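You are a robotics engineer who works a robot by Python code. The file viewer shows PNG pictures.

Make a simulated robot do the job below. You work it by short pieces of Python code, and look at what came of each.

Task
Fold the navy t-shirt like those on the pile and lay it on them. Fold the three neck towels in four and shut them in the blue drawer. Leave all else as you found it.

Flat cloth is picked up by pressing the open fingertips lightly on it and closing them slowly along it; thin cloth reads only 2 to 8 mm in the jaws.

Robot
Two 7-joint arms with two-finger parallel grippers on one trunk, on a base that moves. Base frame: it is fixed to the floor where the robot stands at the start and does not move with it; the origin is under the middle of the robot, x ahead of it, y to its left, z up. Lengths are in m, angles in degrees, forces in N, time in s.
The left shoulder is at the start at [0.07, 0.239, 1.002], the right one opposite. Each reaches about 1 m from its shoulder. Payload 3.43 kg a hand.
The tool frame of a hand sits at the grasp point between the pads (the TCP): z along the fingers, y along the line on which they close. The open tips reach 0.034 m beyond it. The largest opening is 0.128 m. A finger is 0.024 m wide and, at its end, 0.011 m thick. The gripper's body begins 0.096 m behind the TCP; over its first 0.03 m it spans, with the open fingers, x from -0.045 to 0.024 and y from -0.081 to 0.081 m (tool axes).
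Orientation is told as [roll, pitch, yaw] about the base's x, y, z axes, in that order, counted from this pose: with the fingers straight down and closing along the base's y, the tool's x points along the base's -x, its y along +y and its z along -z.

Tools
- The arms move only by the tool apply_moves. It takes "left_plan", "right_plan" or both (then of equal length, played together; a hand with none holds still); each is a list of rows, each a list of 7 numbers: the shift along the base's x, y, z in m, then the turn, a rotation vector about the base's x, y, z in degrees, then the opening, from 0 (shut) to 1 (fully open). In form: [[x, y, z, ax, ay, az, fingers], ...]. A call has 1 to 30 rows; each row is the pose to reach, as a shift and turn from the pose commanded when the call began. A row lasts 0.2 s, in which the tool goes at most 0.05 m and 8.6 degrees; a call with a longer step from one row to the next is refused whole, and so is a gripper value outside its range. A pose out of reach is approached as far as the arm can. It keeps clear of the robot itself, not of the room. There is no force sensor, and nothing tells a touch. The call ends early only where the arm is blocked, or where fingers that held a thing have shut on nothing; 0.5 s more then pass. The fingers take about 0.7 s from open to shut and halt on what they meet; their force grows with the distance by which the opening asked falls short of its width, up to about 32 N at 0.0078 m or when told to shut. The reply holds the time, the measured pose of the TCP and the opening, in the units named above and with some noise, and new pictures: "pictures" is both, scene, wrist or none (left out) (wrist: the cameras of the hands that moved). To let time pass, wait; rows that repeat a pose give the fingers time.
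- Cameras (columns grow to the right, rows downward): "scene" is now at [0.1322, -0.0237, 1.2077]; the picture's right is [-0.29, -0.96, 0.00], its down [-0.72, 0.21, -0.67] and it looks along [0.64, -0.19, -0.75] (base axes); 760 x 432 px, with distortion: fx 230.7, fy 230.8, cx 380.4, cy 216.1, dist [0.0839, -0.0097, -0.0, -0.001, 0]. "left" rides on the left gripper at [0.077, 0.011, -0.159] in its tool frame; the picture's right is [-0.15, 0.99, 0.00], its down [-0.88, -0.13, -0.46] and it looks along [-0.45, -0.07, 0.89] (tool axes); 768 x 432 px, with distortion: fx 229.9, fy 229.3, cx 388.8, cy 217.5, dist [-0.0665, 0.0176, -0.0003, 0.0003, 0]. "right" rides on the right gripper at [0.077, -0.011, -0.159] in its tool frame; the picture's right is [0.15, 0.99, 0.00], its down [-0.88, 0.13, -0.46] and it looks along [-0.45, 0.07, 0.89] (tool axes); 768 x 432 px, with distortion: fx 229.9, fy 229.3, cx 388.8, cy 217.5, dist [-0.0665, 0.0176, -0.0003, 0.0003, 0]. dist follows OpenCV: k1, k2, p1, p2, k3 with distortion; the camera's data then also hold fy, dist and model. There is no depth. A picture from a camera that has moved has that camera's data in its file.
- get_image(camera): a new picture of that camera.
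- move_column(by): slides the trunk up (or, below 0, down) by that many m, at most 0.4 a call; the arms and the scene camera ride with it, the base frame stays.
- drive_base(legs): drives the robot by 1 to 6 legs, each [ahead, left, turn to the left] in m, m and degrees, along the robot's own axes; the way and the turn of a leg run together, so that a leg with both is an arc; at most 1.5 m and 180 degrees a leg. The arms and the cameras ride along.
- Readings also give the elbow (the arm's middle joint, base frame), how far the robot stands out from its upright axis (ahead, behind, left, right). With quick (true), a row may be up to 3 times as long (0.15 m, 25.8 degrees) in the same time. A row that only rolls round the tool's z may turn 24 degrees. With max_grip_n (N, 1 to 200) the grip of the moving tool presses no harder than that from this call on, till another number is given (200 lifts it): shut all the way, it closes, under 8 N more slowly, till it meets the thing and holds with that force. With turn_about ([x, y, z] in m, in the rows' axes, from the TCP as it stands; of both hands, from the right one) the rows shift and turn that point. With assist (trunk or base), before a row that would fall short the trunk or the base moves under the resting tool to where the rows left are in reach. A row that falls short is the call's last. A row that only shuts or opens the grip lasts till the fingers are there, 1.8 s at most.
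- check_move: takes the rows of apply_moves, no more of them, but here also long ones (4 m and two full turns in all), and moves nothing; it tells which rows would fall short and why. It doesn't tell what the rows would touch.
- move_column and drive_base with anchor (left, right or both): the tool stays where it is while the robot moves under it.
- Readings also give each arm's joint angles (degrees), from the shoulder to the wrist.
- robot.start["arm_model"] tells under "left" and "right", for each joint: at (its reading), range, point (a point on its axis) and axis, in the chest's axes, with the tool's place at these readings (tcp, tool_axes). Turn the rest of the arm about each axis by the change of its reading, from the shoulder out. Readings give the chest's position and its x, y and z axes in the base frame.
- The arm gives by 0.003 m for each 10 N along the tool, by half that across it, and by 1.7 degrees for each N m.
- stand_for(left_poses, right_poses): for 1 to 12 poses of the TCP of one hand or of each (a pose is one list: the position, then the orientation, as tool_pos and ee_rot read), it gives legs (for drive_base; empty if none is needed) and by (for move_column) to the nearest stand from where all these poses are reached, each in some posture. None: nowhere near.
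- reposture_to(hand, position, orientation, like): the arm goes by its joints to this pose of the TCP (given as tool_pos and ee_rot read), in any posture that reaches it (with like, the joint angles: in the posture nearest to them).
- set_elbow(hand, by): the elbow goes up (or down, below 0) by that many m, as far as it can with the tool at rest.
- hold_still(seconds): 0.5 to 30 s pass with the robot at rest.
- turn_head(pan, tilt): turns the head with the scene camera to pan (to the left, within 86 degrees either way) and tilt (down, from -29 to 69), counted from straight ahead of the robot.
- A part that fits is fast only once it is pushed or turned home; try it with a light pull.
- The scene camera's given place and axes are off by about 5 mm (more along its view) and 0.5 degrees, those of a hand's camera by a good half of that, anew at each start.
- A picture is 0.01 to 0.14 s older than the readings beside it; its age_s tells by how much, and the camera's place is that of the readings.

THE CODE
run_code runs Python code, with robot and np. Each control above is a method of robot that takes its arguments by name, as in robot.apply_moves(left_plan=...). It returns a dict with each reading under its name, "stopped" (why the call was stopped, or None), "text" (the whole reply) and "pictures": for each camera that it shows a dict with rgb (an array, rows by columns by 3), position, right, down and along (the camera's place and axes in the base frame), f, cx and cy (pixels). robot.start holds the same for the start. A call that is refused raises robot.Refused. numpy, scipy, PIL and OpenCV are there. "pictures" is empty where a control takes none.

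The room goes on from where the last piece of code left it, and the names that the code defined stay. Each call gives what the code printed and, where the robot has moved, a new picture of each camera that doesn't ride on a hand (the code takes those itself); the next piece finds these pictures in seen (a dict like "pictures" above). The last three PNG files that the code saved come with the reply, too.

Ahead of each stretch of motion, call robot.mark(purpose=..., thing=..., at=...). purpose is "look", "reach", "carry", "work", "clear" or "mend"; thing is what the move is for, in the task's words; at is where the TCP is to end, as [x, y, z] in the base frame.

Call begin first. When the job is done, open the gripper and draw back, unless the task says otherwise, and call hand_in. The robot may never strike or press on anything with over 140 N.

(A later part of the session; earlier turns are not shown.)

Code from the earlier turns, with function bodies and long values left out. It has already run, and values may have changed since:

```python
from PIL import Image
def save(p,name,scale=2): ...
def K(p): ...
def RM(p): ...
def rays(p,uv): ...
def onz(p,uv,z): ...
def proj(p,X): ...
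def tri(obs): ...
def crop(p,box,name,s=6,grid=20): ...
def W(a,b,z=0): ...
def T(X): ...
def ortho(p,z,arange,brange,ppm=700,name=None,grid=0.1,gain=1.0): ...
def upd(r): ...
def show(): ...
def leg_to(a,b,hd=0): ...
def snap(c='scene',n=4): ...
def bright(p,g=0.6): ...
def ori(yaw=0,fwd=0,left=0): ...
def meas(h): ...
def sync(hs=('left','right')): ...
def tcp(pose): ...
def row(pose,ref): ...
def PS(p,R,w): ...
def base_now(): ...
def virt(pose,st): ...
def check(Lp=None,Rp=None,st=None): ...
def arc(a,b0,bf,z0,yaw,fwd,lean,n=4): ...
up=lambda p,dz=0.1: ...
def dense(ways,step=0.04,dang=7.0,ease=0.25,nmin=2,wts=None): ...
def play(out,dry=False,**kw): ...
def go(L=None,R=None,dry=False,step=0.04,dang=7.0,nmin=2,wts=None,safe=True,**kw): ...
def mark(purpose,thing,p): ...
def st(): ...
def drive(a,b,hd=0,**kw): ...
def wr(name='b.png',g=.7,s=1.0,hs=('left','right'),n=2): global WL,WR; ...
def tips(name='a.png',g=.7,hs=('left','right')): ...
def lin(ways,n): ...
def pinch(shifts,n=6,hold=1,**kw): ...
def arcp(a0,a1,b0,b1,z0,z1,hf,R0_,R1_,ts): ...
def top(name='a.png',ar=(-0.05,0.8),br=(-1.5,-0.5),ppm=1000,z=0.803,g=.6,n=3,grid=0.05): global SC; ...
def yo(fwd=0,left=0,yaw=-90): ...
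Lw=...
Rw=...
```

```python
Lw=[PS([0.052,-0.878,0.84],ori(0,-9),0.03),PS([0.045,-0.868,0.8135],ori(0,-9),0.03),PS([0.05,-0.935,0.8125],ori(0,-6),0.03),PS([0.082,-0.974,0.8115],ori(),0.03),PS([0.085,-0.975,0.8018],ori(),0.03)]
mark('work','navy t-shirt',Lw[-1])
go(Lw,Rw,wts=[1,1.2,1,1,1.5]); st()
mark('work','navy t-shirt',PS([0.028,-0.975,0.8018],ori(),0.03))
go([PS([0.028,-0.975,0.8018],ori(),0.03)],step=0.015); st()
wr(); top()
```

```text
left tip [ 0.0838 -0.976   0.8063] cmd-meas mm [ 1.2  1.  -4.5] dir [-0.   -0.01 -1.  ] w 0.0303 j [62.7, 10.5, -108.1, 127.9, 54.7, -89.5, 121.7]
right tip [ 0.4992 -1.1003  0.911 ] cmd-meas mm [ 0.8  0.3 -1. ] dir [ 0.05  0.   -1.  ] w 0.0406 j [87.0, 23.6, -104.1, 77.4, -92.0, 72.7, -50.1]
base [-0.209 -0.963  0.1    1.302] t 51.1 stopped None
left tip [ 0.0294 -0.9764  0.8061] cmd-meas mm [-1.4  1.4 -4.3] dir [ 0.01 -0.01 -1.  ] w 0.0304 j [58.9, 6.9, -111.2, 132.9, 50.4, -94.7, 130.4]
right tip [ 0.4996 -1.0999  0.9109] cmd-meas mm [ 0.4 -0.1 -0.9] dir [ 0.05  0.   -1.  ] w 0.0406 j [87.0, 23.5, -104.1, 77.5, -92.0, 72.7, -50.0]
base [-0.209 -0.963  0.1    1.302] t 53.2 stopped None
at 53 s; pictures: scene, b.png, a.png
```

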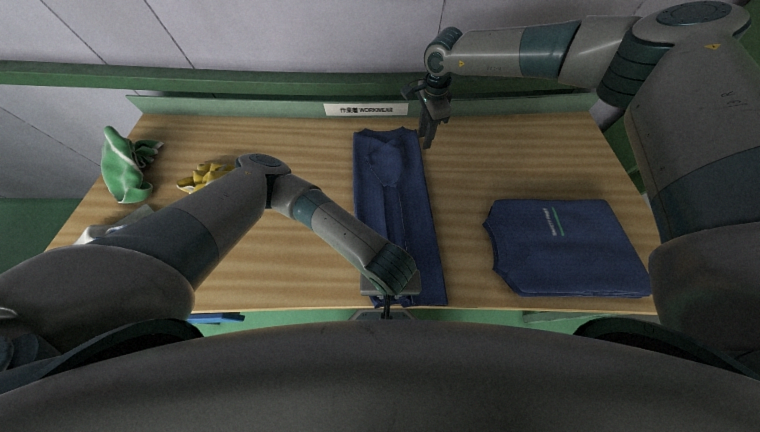

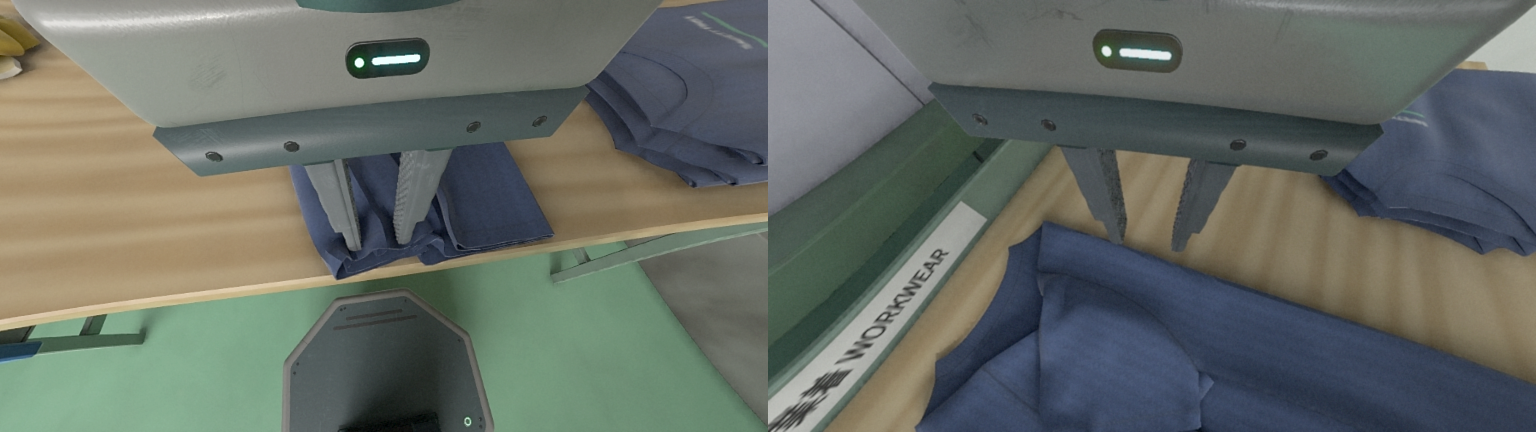

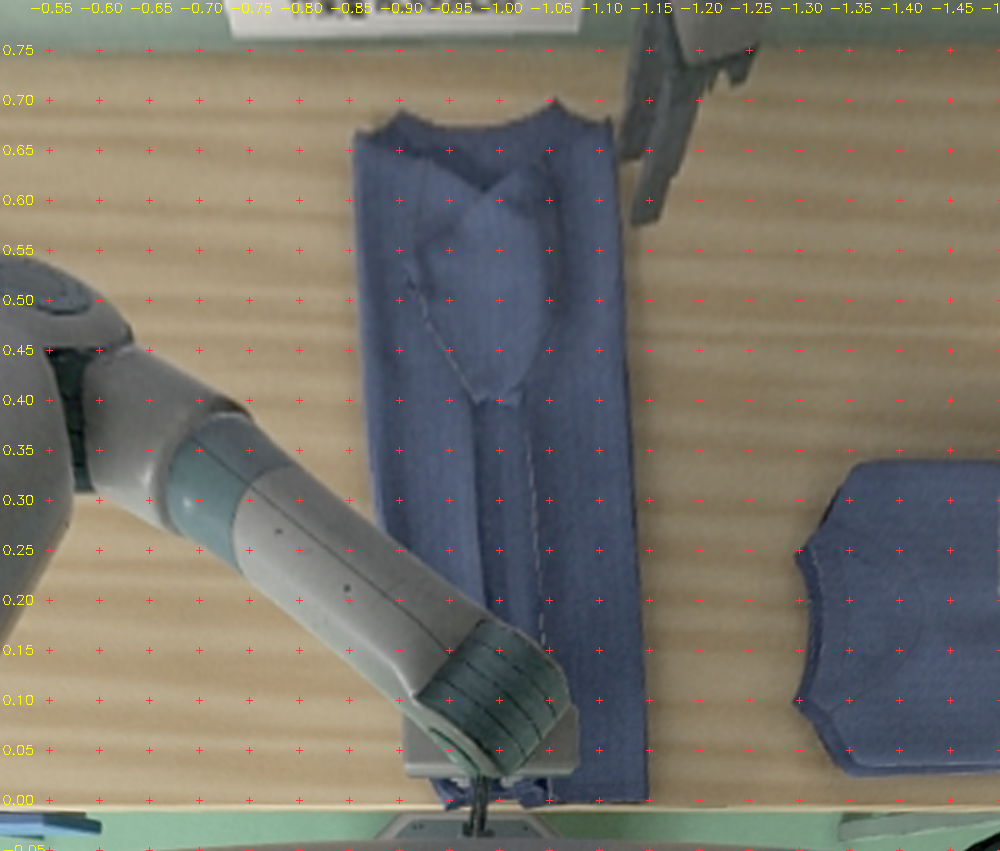

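```python
Lw=[PS([0.033,-0.975,0.84],ori(0,-4),0.035),PS([0.045,-0.93,0.86],ori(0,-12),0.035)]
Rw=[PS([0.36,-1.14,0.90],ori(-45,0),0.035),PS([0.12,-1.16,0.87],ori(0,-12),0.035)]
go(Lw,Rw,dry=True)
mark('mend','navy t-shirt',Lw[-1])
go(Lw,Rw); st(); wr(); 
i1=ortho(bright(WL,.6),0.805,(-0.06,0.2),(-1.2,-0.8),2000,None,0.05)
i2=ortho(bright(WR,.6),0.805,(-0.06,0.2),(-1.2,-0.8),2000,None,0.05)
Image.fromarray(np.hstack([i1,i2])).save('a.png')
```

```text
11 rows: every row is in reach
left tip [ 0.0442 -0.9296  0.8606] cmd-meas mm [ 0.8 -0.4 -0.6] dir [-0.21 -0.   -0.98] w 0.0345 j [64.9, 17.9, -101.7, 135.6, 69.9, -88.2, 119.6]
right tip [ 0.12   -1.1597  0.8709] cmd-meas mm [ 0.  -0.3 -0.9] dir [-0.21  0.   -0.98] w 0.0362 j [84.7, 43.7, -117.9, 136.4, -104.3, 70.5, -85.8]
base [-0.209 -0.963  0.1    1.301] t 56.5 stopped None
at 57 s; pictures: scene, b.png, a.png
```

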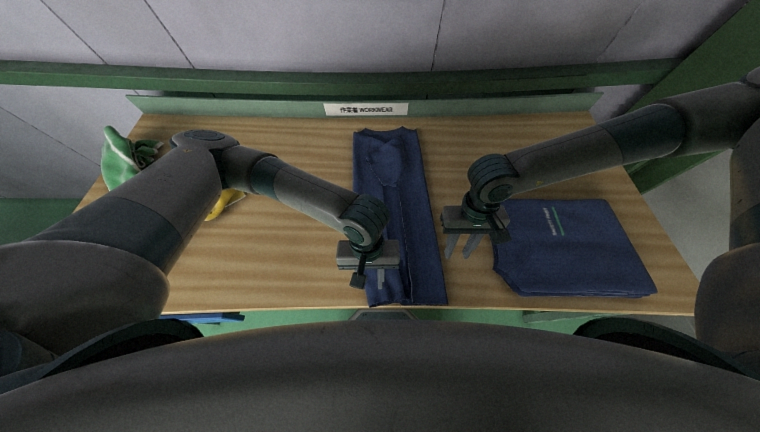

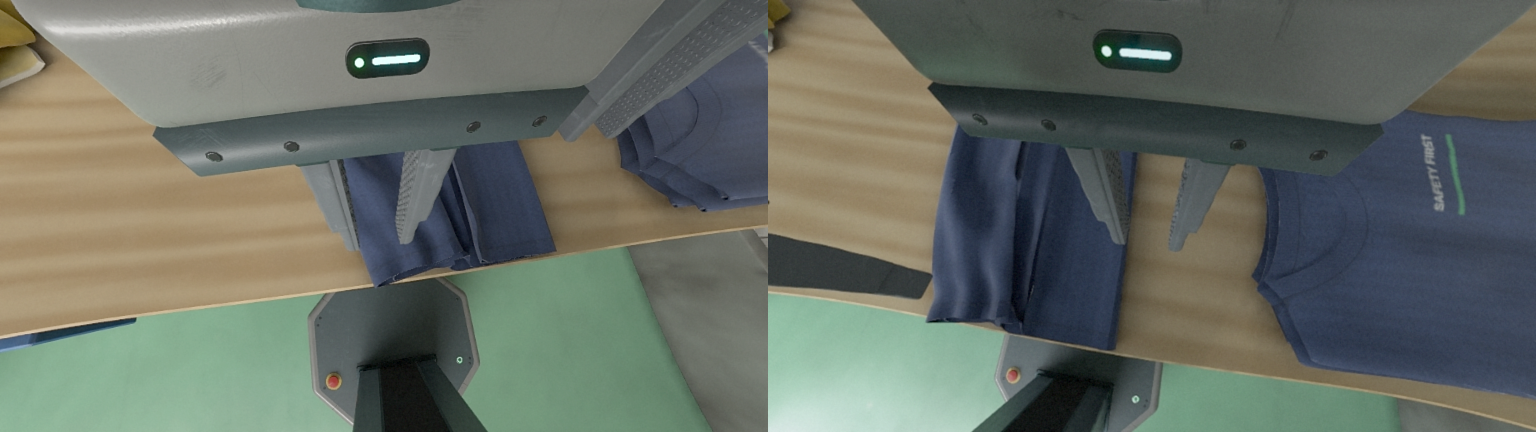

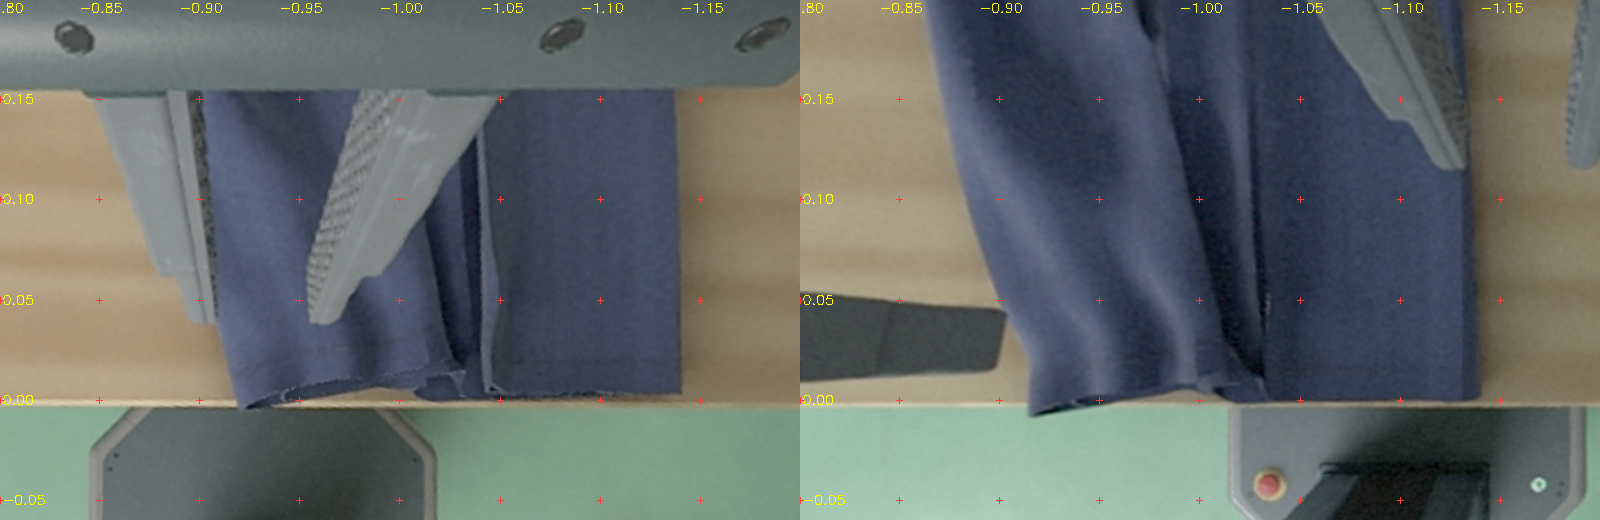

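```python
Lw=[PS([0.035,-0.928,0.835],ori(-70,-3),0.034),PS([0.027,-0.928,0.815],yo(),0.034),PS([0.027,-0.928,0.8035],yo(),0.034)]
Rw=[PS([0.05,-1.135,0.835],ori(-70,-3),0.034),PS([0.030,-1.126,0.815],yo(),0.034),PS([0.030,-1.126,0.8035],yo(),0.034)]
r=go(Lw,Rw,dry=True)
if 'every' in r['text']:
    mark('mend','navy t-shirt',Lw[-1])
    go(Lw,Rw,dang=8,wts=[1,1,4]); st()
    pinch({'left':[0.008,0,0],'right':[0.008,0,0]},n=5); st(); wr(); tips()
```

```text
16 rows: right hand would fall short: row 8, 9, 10, 11, 12, 13, 14, 15, 16 (row 8: joint 4 at its end (1 is at the shoulder); short by 0.009 m and 6.0 degrees; the last pose is in reach with the trunk moved by 0.05 m; with assist the robot looks for a place from which the rows are in reach)
at 57 s; pictures: scene
```

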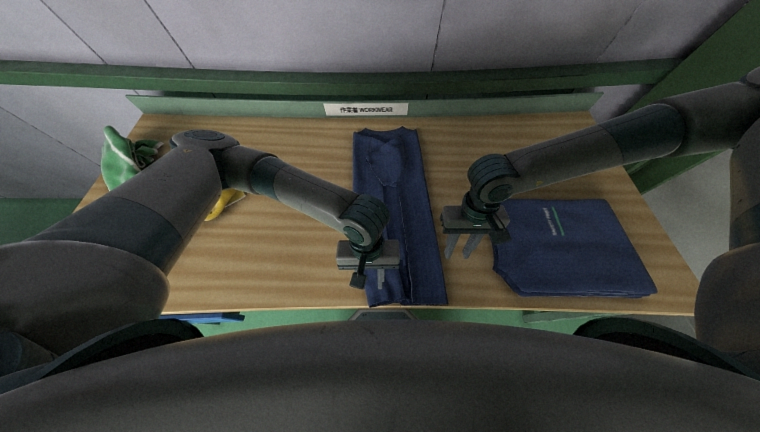

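```python
def column(by,**kw):
    r=upd(robot.move_column(by=by,**kw)); 
    if not kw.get('anchor'): sync()
    if r['stopped']: print(r['text'])
    return r
fin=[PS([0.003,-0.854,0.81],yo(),0)],[PS([0.003,-1.10,0.81],yo(),0)]
print(check(Lw+fin[0],Rw+fin[1],(-0.209,-0.963,0.1,1.38))['text'])
if 'every' in check(Lw+fin[0],Rw+fin[1],(-0.209,-0.963,0.1,1.38))['text']:
    mark('mend','navy t-shirt',Lw[-1])
    column(0.08)
    go(Lw,Rw,dang=8,wts=[1,1,4]); st()
    pinch({'left':[0.008,0,0],'right':[0.008,0,0]},n=5); st(); wr(); tips()
```

```text
every row is in reach
left tip [ 0.0271 -0.9284  0.8053] cmd-meas mm [-0.1  0.4 -1.8] dir [ 0.  0. -1.] w 0.0345 j [64.1, 8.4, -129.8, 127.9, 41.7, -77.0, 44.7]
right tip [ 0.0302 -1.126   0.8057] cmd-meas mm [-0.2  0.  -2.2] dir [-0.01  0.   -1.  ] w 0.0332 j [45.1, 40.0, -109.8, 136.2, -148.9, 85.7, 14.7]
base [-0.209 -0.963  0.1    1.382] t 62.4 stopped None
left tip [ 0.0345 -0.928   0.8055] cmd-meas mm [ 0.5  0.  -2. ] dir [-0.  0. -1.] w 0.002 j [64.8, 8.8, -129.4, 127.3, 42.6, -76.0, 43.5]
right tip [ 0.0376 -1.126   0.805 ] cmd-meas mm [ 0.4  0.  -1.5] dir [-0.01 -0.   -1.  ] w 0.0022 j [45.8, 39.8, -109.2, 135.3, -147.5, 85.5, 13.9]
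base [-0.209 -0.963  0.1    1.382] t 64.1 stopped None
at 64 s; pictures: scene, b.png, a.png
```

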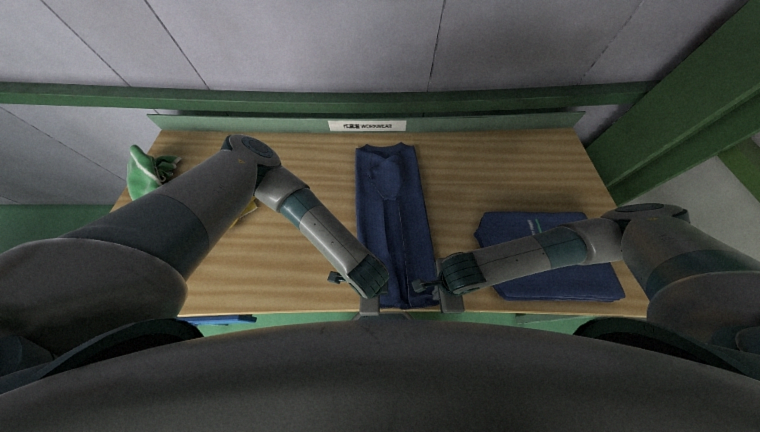

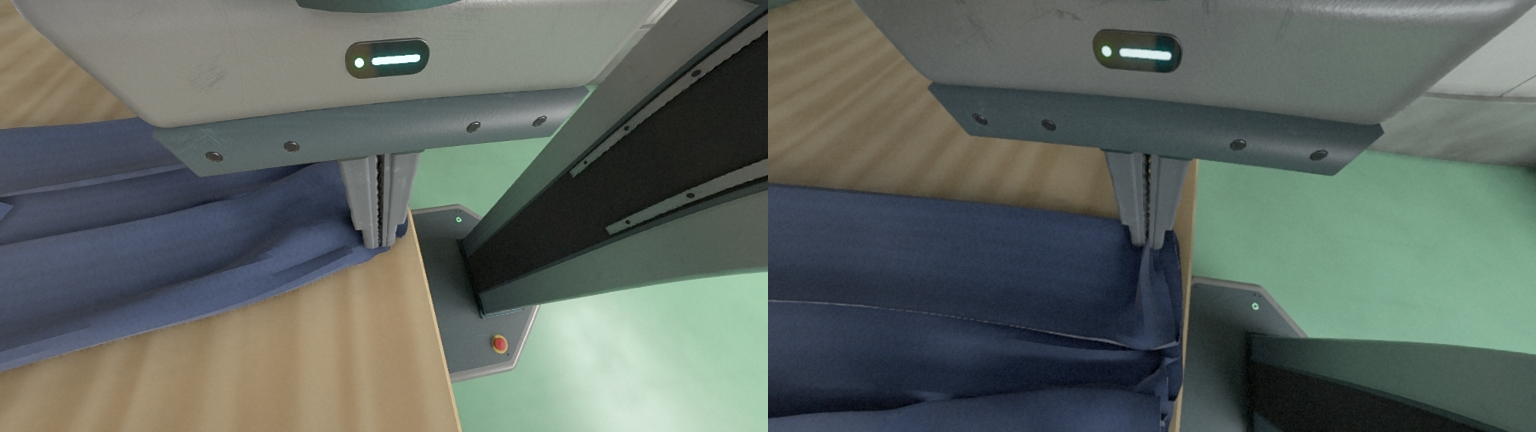

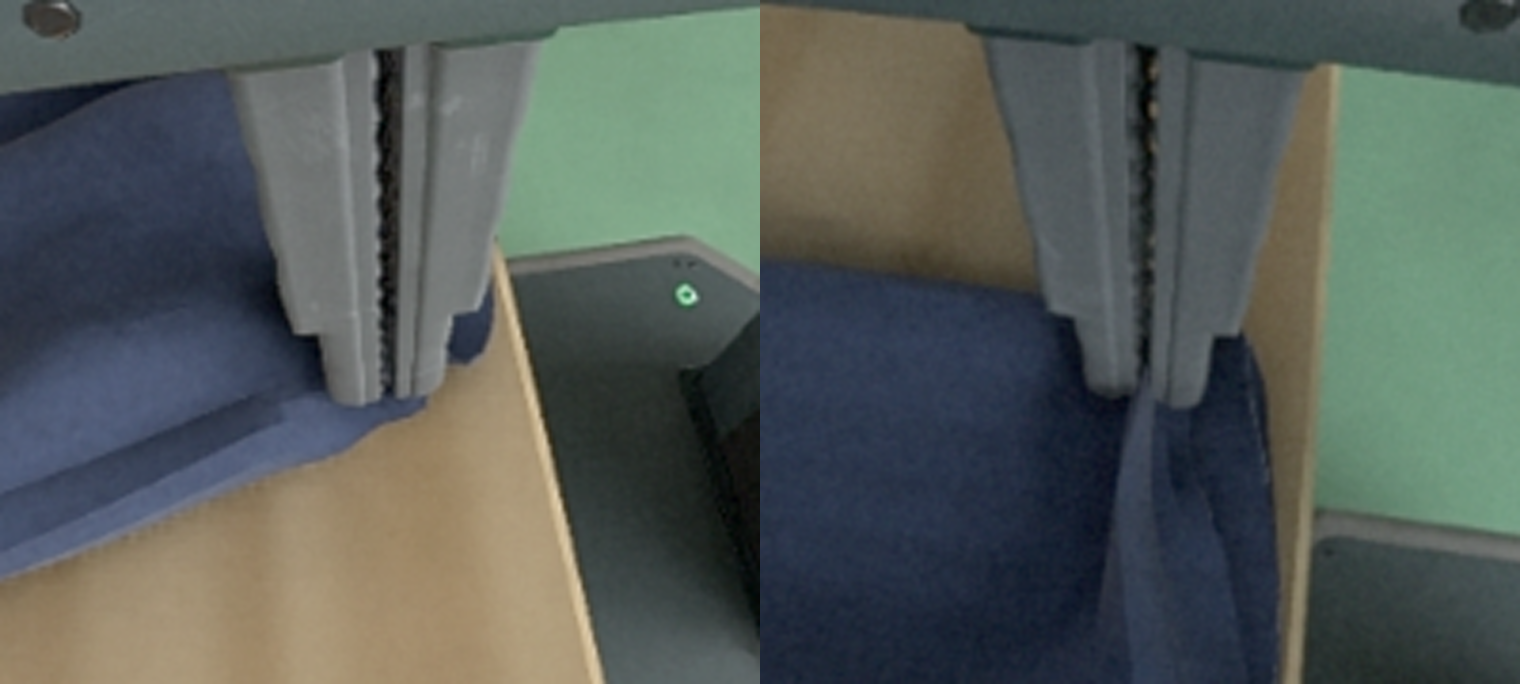

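```python
mark('mend','navy t-shirt',PS([0.003,-0.854,0.81],yo(),0))
go([PS([0.025,-0.905,0.811],yo(),0),PS([0.0,-0.853,0.811],yo(),0)],[PS([0.027,-1.122,0.811],yo(),0),PS([0.003,-1.102,0.811],yo(),0)],step=0.018); st(); wr(); tips(); top('c.png')
```

```text
left tip [ 0.0002 -0.8526  0.8126] cmd-meas mm [-0.2 -0.4 -1.6] dir [ 0.  0. -1.] w 0.002 j [56.2, 23.1, -127.0, 136.5, 32.3, -84.8, 37.2]
right tip [ 0.0029 -1.1017  0.8128] cmd-meas mm [ 0.1 -0.3 -1.8] dir [-0.01 -0.   -1.  ] w 0.0022 j [42.4, 35.4, -110.2, 138.0, -150.6, 91.5, 19.0]
base [-0.209 -0.963  0.1    1.383] t 65.9 stopped None
at 66 s; pictures: scene, b.png, a.png, c.png
```

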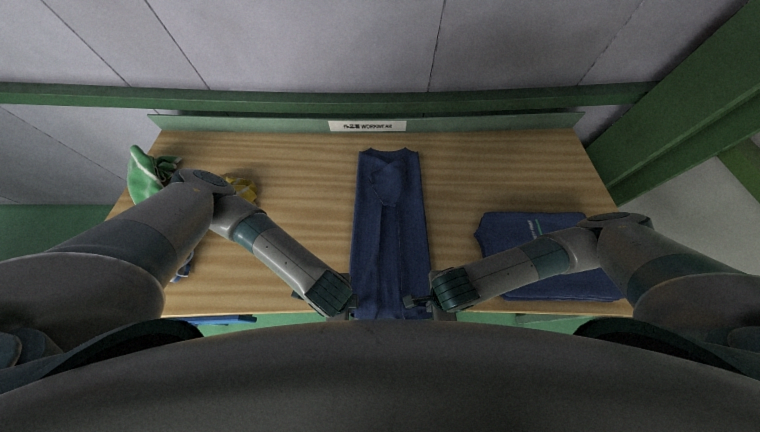

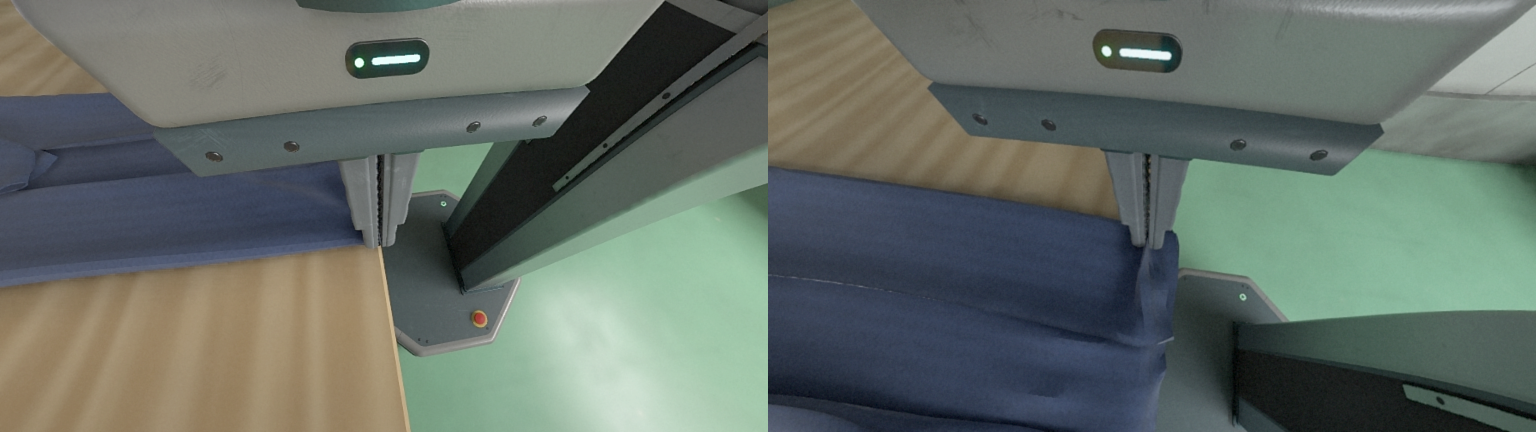

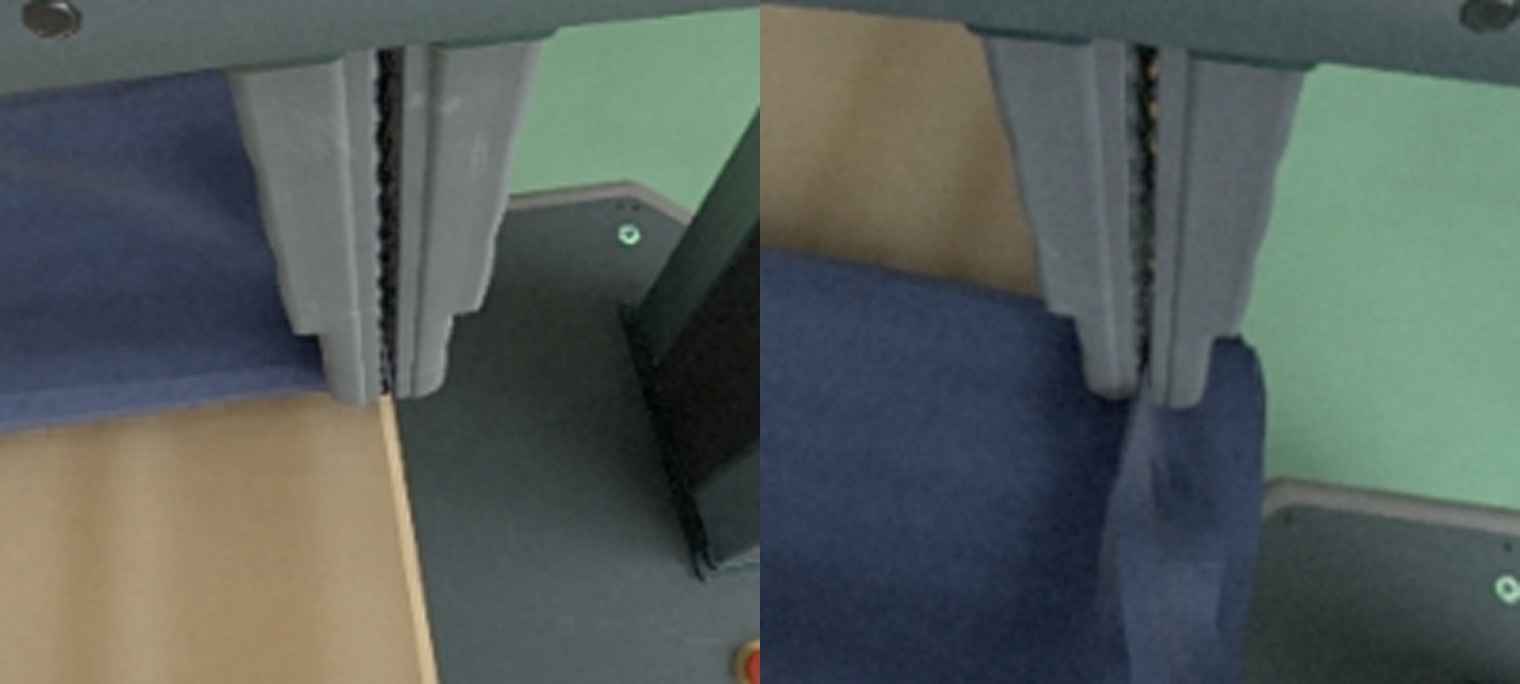

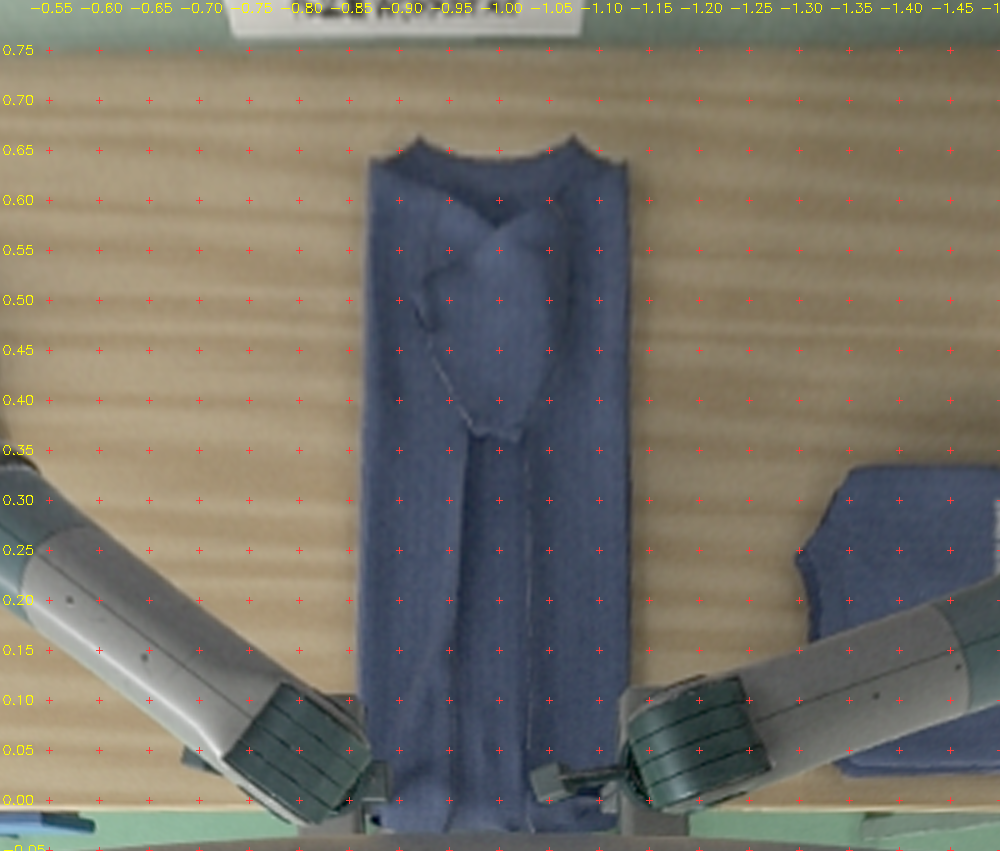

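```python
mark('mend','navy t-shirt',PS([0.0,-0.845,0.81],yo(),0))
go([PS([0.0,-0.845,0.810],yo(),0)],[PS([0.002,-1.107,0.810],yo(),0)],step=0.01)
Lw=[PS([-0.008,-0.845,0.812],yo(),0.026),PS([0.01,-0.85,0.87],yo(-8),0.034),PS([0.25,-0.865,0.98],yo(),0.036),PS([0.50,-0.875,1.0],yo(),0.036)]
Rw=[PS([-0.006,-1.107,0.812],yo(),0.026),PS([0.01,-1.107,0.87],yo(-8),0.034),PS([0.25,-1.107,0.98],yo(),0.036),PS([0.50,-1.107,1.0],yo(),0.036)]
go(Lw,Rw,dry=True)
mark('reach','navy t-shirt',Lw[-1])
go(Lw,Rw,wts=[2,1.3,1,1]); st(); top()
for stn in [(-0.209,-0.963,0.1,1.24),(-0.209,-0.963,0.1,1.22),(-0.209,-0.963,0.1,1.26)]:
    a=0.60
    r=check([PS([a,-0.878,0.85],yo(),0.04),PS([a,-0.878,0.80],yo(),0.04)],[PS([a,-1.107,0.85],yo(),0.04),PS([a,-1.107,0.80],yo(),0.04)],stn); print(stn,a,r['text'][:400])
```

```text
16 rows: every row is in reach
left tip [ 0.5004 -0.8753  1.0007] cmd-meas mm [-0.4  0.3 -0.7] dir [-0.  0. -1.] w 0.034 j [87.4, 16.9, -103.4, 71.5, 92.0, -75.8, -35.7]
right tip [ 0.4998 -1.1069  1.0016] cmd-meas mm [ 0.2 -0.1 -1.6] dir [-0.  0. -1.] w 0.0342 j [78.1, 24.0, -85.7, 74.8, -100.3, 86.4, -39.9]
base [-0.209 -0.963  0.1    1.382] t 71.5 stopped None
(-0.209, -0.963, 0.1, 1.24) 0.6 left hand would fall short: row 2 (row 2: the arm is stretched; short by 0.02 m and 0.0 degrees; the last pose is in reach with the trunk moved by -0.05 m; with assist the robot looks for a place from which the rows are in reach)
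(-0.209, -0.963, 0.1, 1.22) 0.6 every row is in reach
(-0.209, -0.963, 0.1, 1.26) 0.6 left hand would fall short: row 2 (row 2: the arm is stretched; short by 0.038 m and 0.0 degrees; the last pose is in reach with the trunk moved by -0.05 m; with assist the robot looks for a place from which the rows are in reach)
at 72 s; pictures: scene, a.png
```

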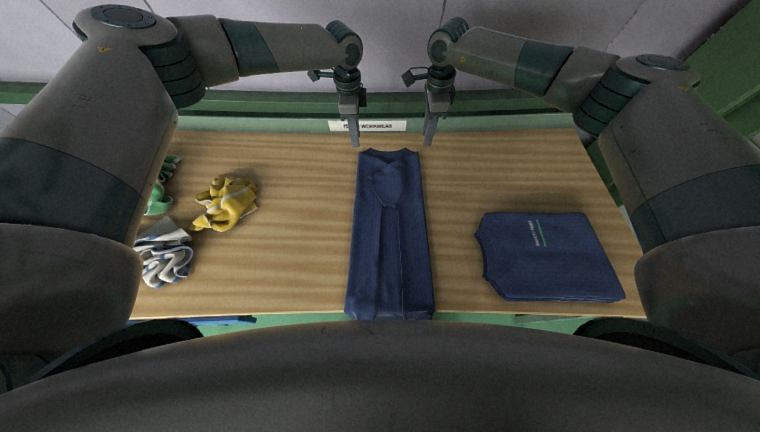

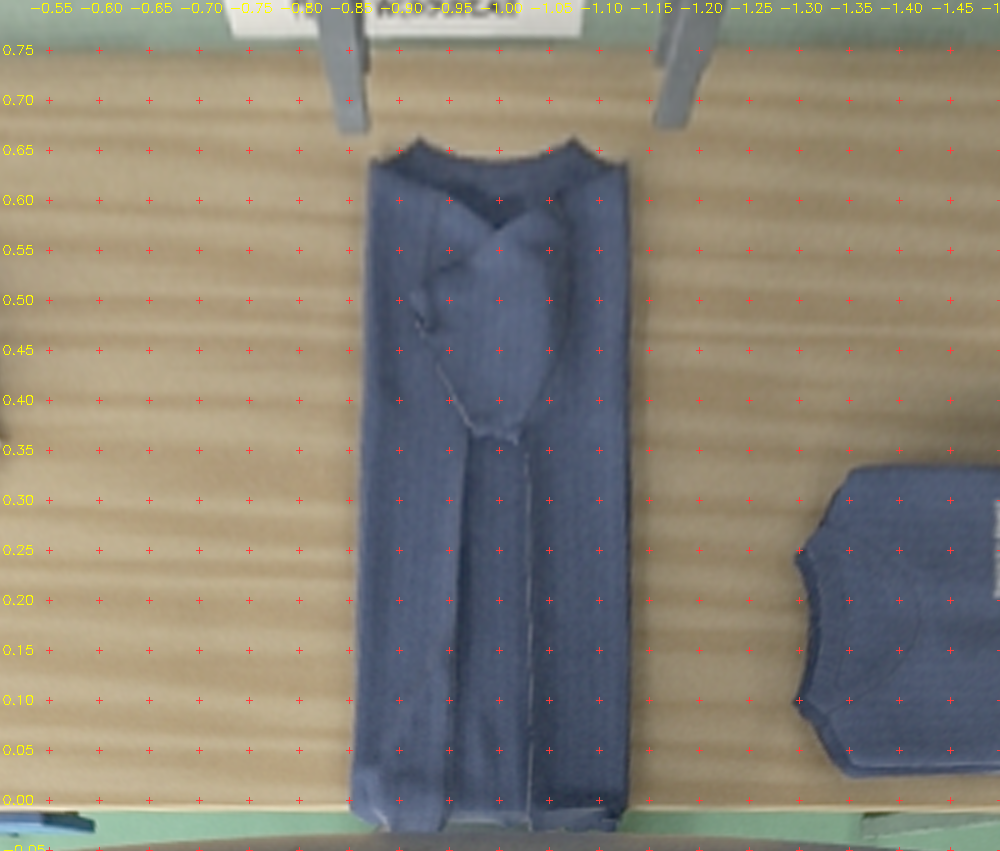

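```python
mark('reach','navy t-shirt',PS([0.595,-0.878,0.83],yo(),0.045))
column(-0.16)
go([PS([0.595,-0.878,0.83],yo(),0.045)],[PS([0.595,-1.107,0.83],yo(),0.045)],step=0.03); st(); wr()
i1=ortho(bright(WL,.6),0.806,(0.48,0.72),(-1.2,-0.8),2000,None,0.05)
i2=ortho(bright(WR,.6),0.806,(0.48,0.72),(-1.2,-0.8),2000,None,0.05)
Image.fromarray(np.hstack([i1,i2])).save('a.png')
```

```text
left tip [ 0.5947 -0.8785  0.8302] cmd-meas mm [ 0.3  0.5 -0.2] dir [-0.   -0.01 -1.  ] w 0.044 j [83.1, 2.0, -99.0, 31.9, 94.4, -79.0, -60.0]
right tip [ 0.5948 -1.1067  0.8293] cmd-meas mm [ 0.2 -0.3  0.7] dir [-0. -0. -1.] w 0.0452 j [79.6, 9.5, -85.9, 38.5, -98.5, 83.3, -60.8]
base [-0.209 -0.963  0.1    1.222] t 76.7 stopped None
at 77 s; pictures: scene, b.png, a.png
```

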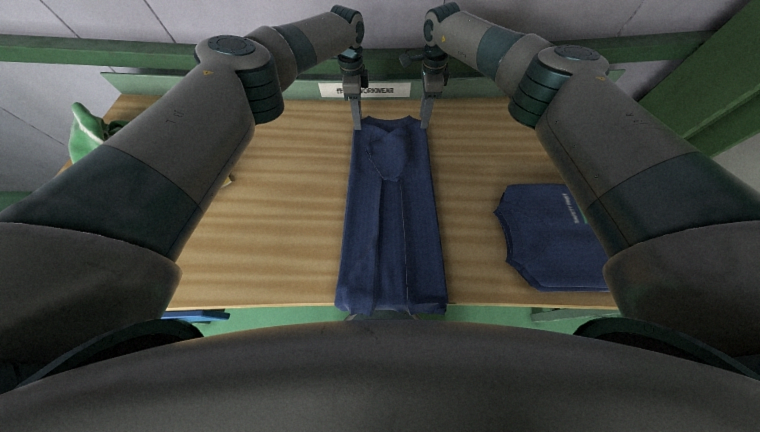

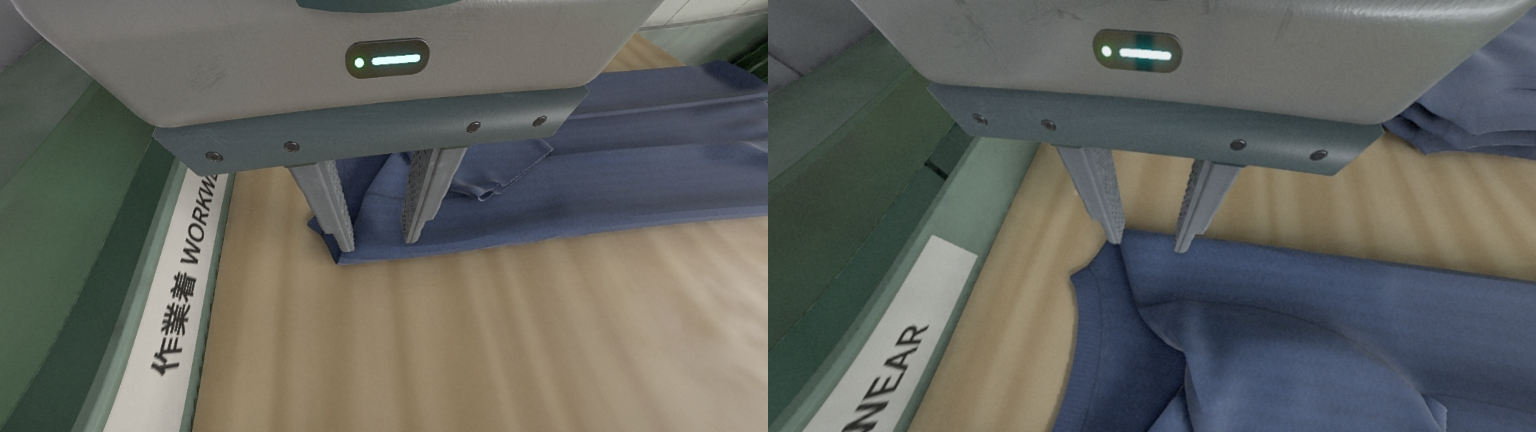

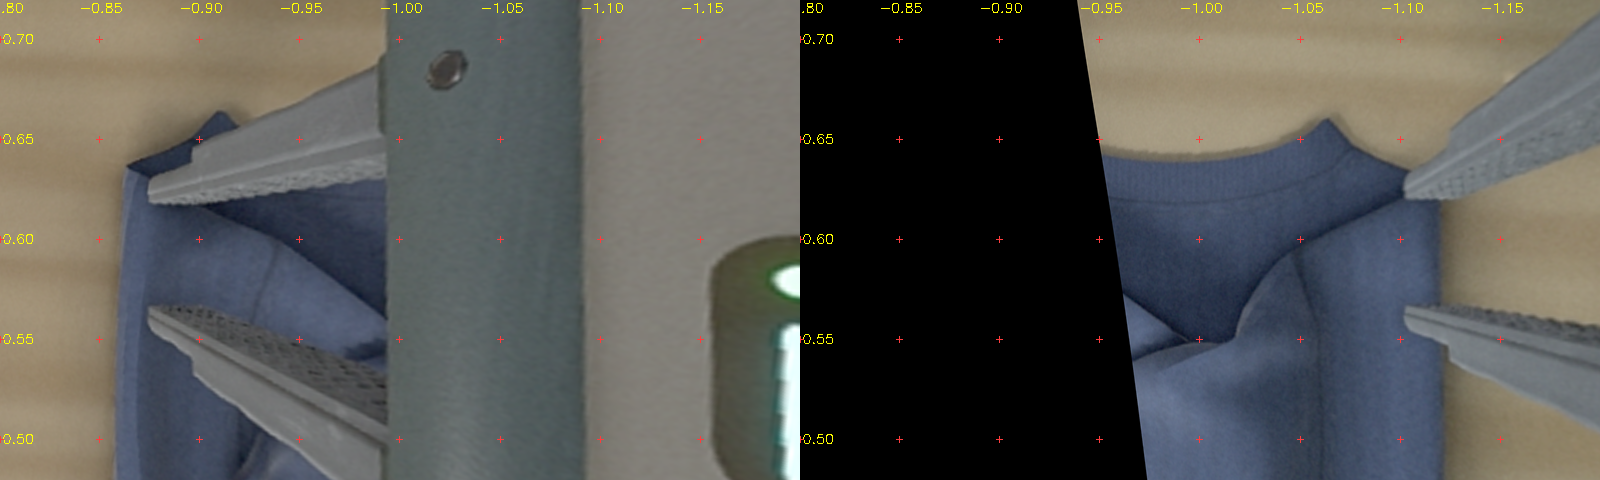

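```python
Lp=PS([0.603,-0.878,0.8025],yo(),0.045); Rp=PS([0.599,-1.104,0.8025],yo(),0.045)
mark('reach','navy t-shirt',Lp)
go([(Lp[0]+[0,0,0.015],Lp[1],Lp[2]),Lp],[(Rp[0]+[0,0,0.015],Rp[1],Rp[2]),Rp],step=0.012); st()
mark('work','navy t-shirt',PS([0.59,-0.878,0.8025],yo(),0))
pinch({'left':[-0.014,0,0],'right':[-0.014,0,0]},n=7); st(); wr(); tips()
```

```text
left tip [ 0.6037 -0.8797  0.8068] cmd-meas mm [-0.7  1.7 -4.3] dir [ 0.   -0.01 -1.  ] w 0.0439 j [80.1, -7.0, -101.6, 10.8, 98.6, -78.1, -72.1]
right tip [ 0.5991 -1.1038  0.8041] cmd-meas mm [-0.1 -0.2 -1.6] dir [-0. -0. -1.] w 0.0452 j [78.0, 6.0, -86.1, 30.8, -98.7, 81.0, -64.8]
base [-0.209 -0.963  0.1    1.222] t 77.9 stopped None
left tip [ 0.5897 -0.8792  0.8061] cmd-meas mm [-0.7  1.2 -3.6] dir [ 0. -0. -1.] w 0.0077 j [81.9, 1.9, -102.0, 32.2, 96.1, -76.2, -59.2]
right tip [ 0.5861 -1.1027  0.8044] cmd-meas mm [-1.1 -1.3 -1.9] dir [ 0.01 -0.   -1.  ] w 0.007 j [77.6, 10.2, -86.6, 40.9, -99.4, 81.2, -59.0]
base [-0.209 -0.963  0.1    1.222] t 79.9 stopped None
at 80 s; pictures: scene, b.png, a.png
```

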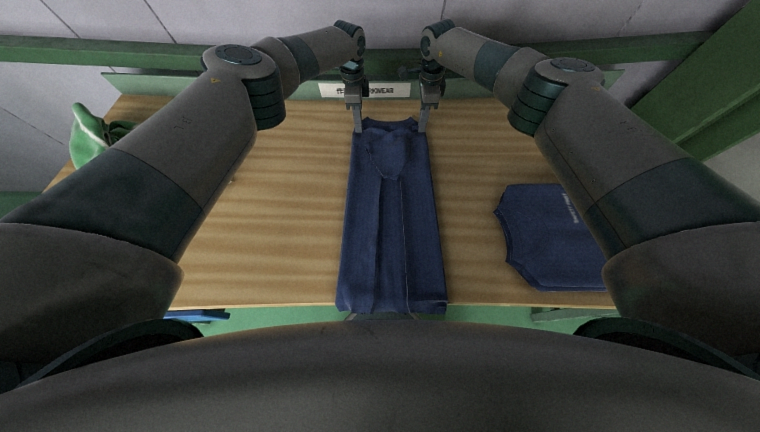

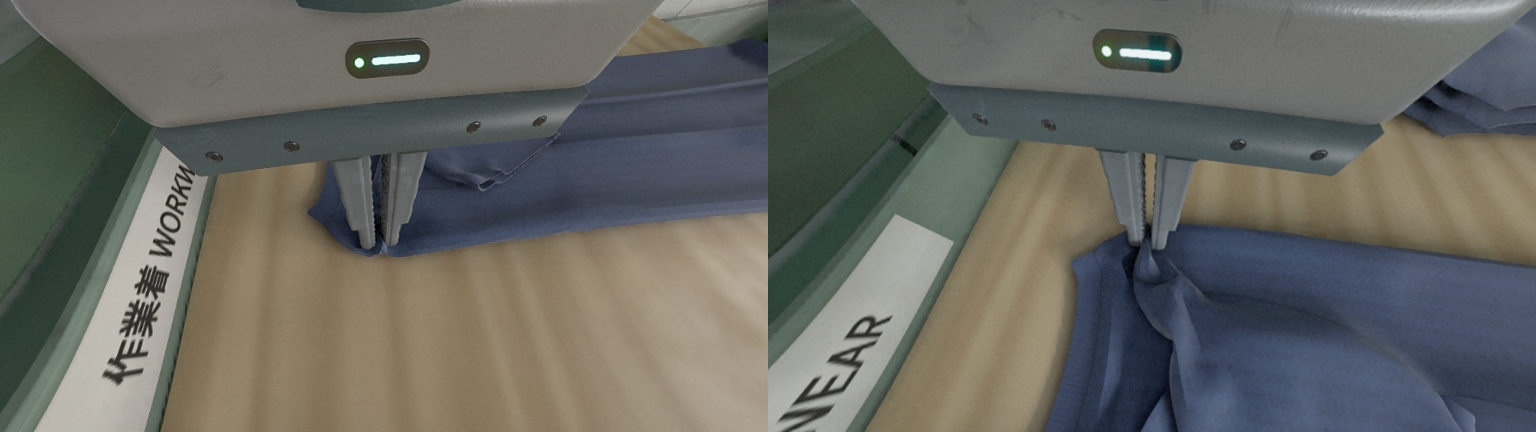

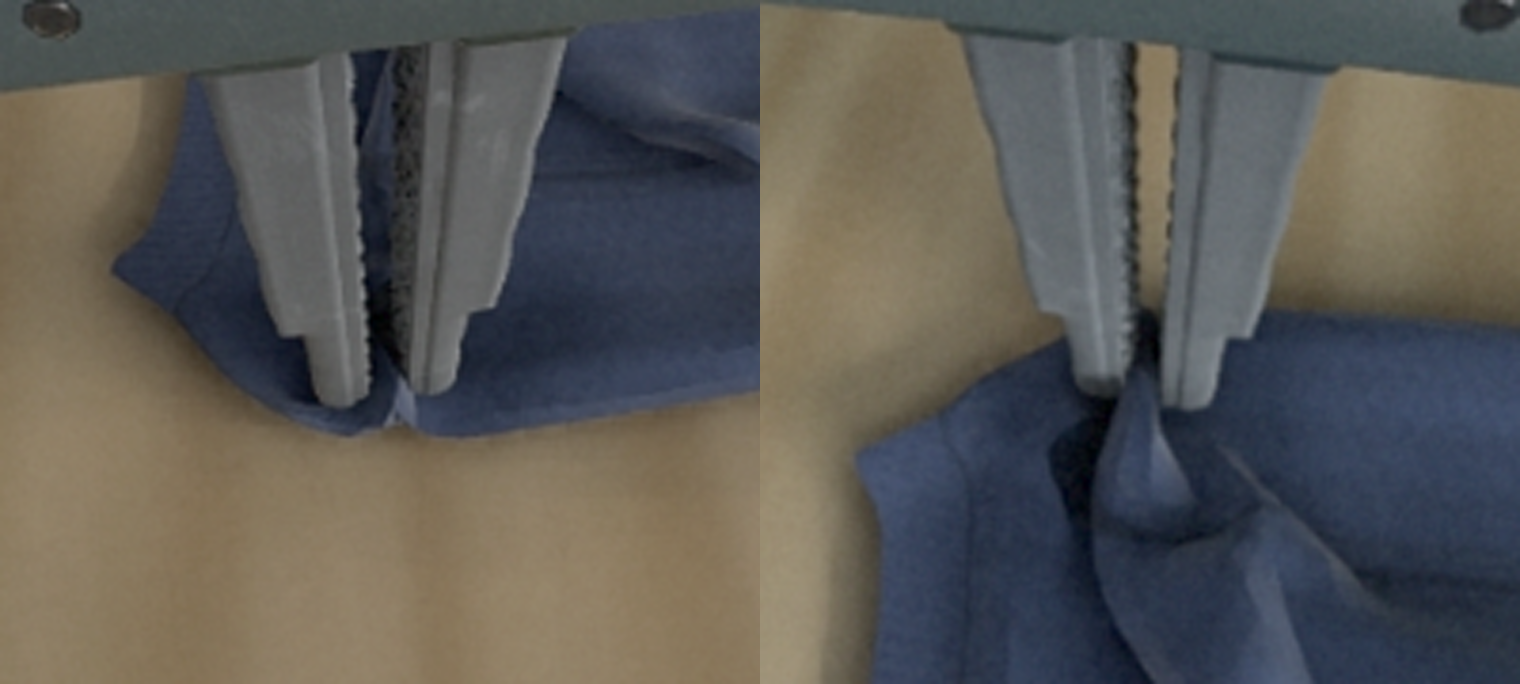

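```python
bL,bR=-0.876,-1.105
def two(a,z,R,w=0,dl=0,dr=0): return PS([a,bL+dl,z],R,w),PS([a,bR+dr,z],R,w)
def go2(lst,**kw): return go([x[0] for x in lst],[x[1] for x in lst],**kw)
mark('work','navy t-shirt',two(0.46,1.0,yo(20))[0])
go2([two(0.565,0.86,yo(3)),two(0.52,0.94,yo(12)),two(0.46,1.0,yo(22))],step=0.035); st()
mark('work','navy t-shirt',two(0.13,1.0,yo(20))[0])
drive(-0.54,-0.963,0.1); st(); wr()
```

```text
left tip [ 0.4598 -0.877   0.9998] cmd-meas mm [0.2 1.  0.2] dir [ 0.37 -0.01 -0.93] w 0.0066 j [103.3, 26.7, -103.0, 106.3, 77.2, -75.9, -7.5]
right tip [ 0.4597 -1.1044  0.999 ] cmd-meas mm [ 0.3 -0.6  1. ] dir [ 0.37 -0.   -0.93] w 0.0039 j [89.5, 34.6, -84.4, 109.0, -110.0, 89.1, -16.2]
base [-0.209 -0.963  0.1    1.221] t 82.6 stopped None
left tip [ 0.1379 -0.8757  1.0013] cmd-meas mm [0. 0. 0.] dir [ 0.38 -0.01 -0.93] w 0.0066 j [103.4, 26.7, -102.9, 106.3, 77.2, -75.9, -7.6]
right tip [ 0.1371 -1.1033  1.    ] cmd-meas mm [0. 0. 0.] dir [ 0.38 -0.   -0.93] w 0.0039 j [89.5, 34.7, -84.4, 109.1, -110.1, 89.0, -16.2]
base [-0.53  -0.958 -0.3    1.221] t 85.3 stopped None
at 86 s; pictures: scene, b.png
```

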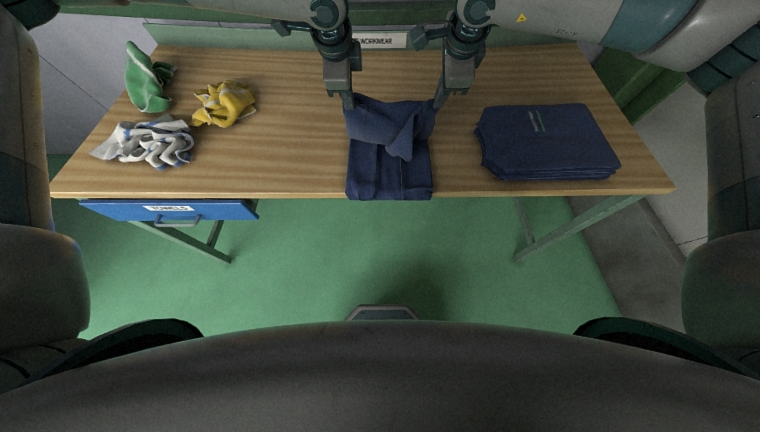

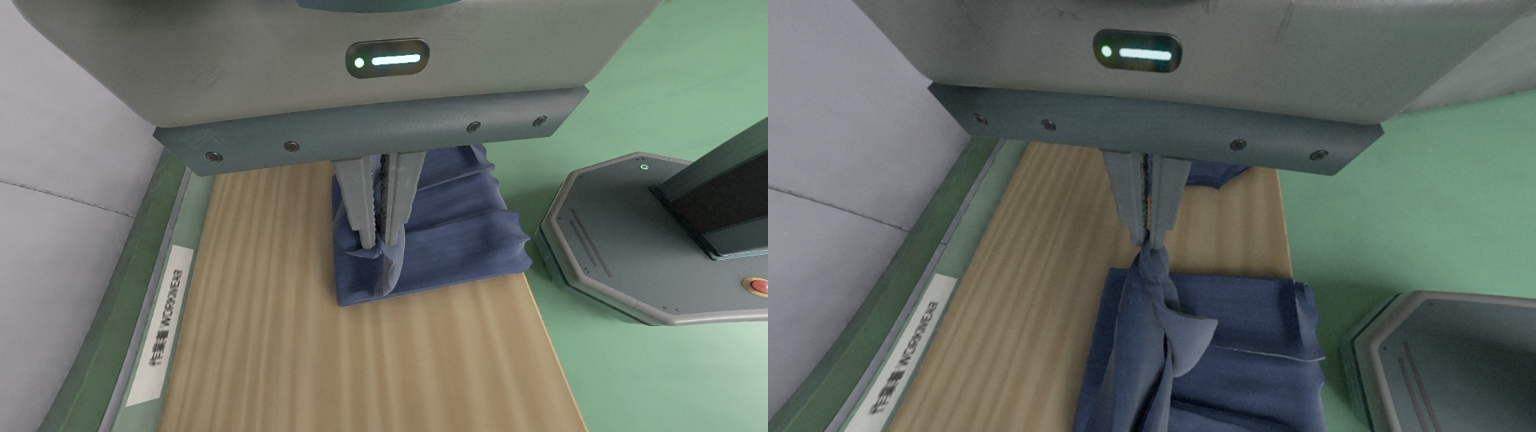

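```python
SC=snap('scene',6); crop(bright(SC,.55),(310,60,470,215),'a.png',7,0)
crop(bright(WR,.55),(250,0,520,260),'b.png',4,0)
i1=ortho(bright(WL,.6),0.806,(-0.1,0.45),(-1.2,-0.75),1500,None,0.05)
i2=ortho(bright(WR,.6),0.806,(-0.1,0.45),(-1.2,-0.75),1500,None,0.05)
Image.fromarray(np.hstack([i1,i2])).save('c.png')
```

```text
at 86 s; pictures: a.png, b.png, c.png
```

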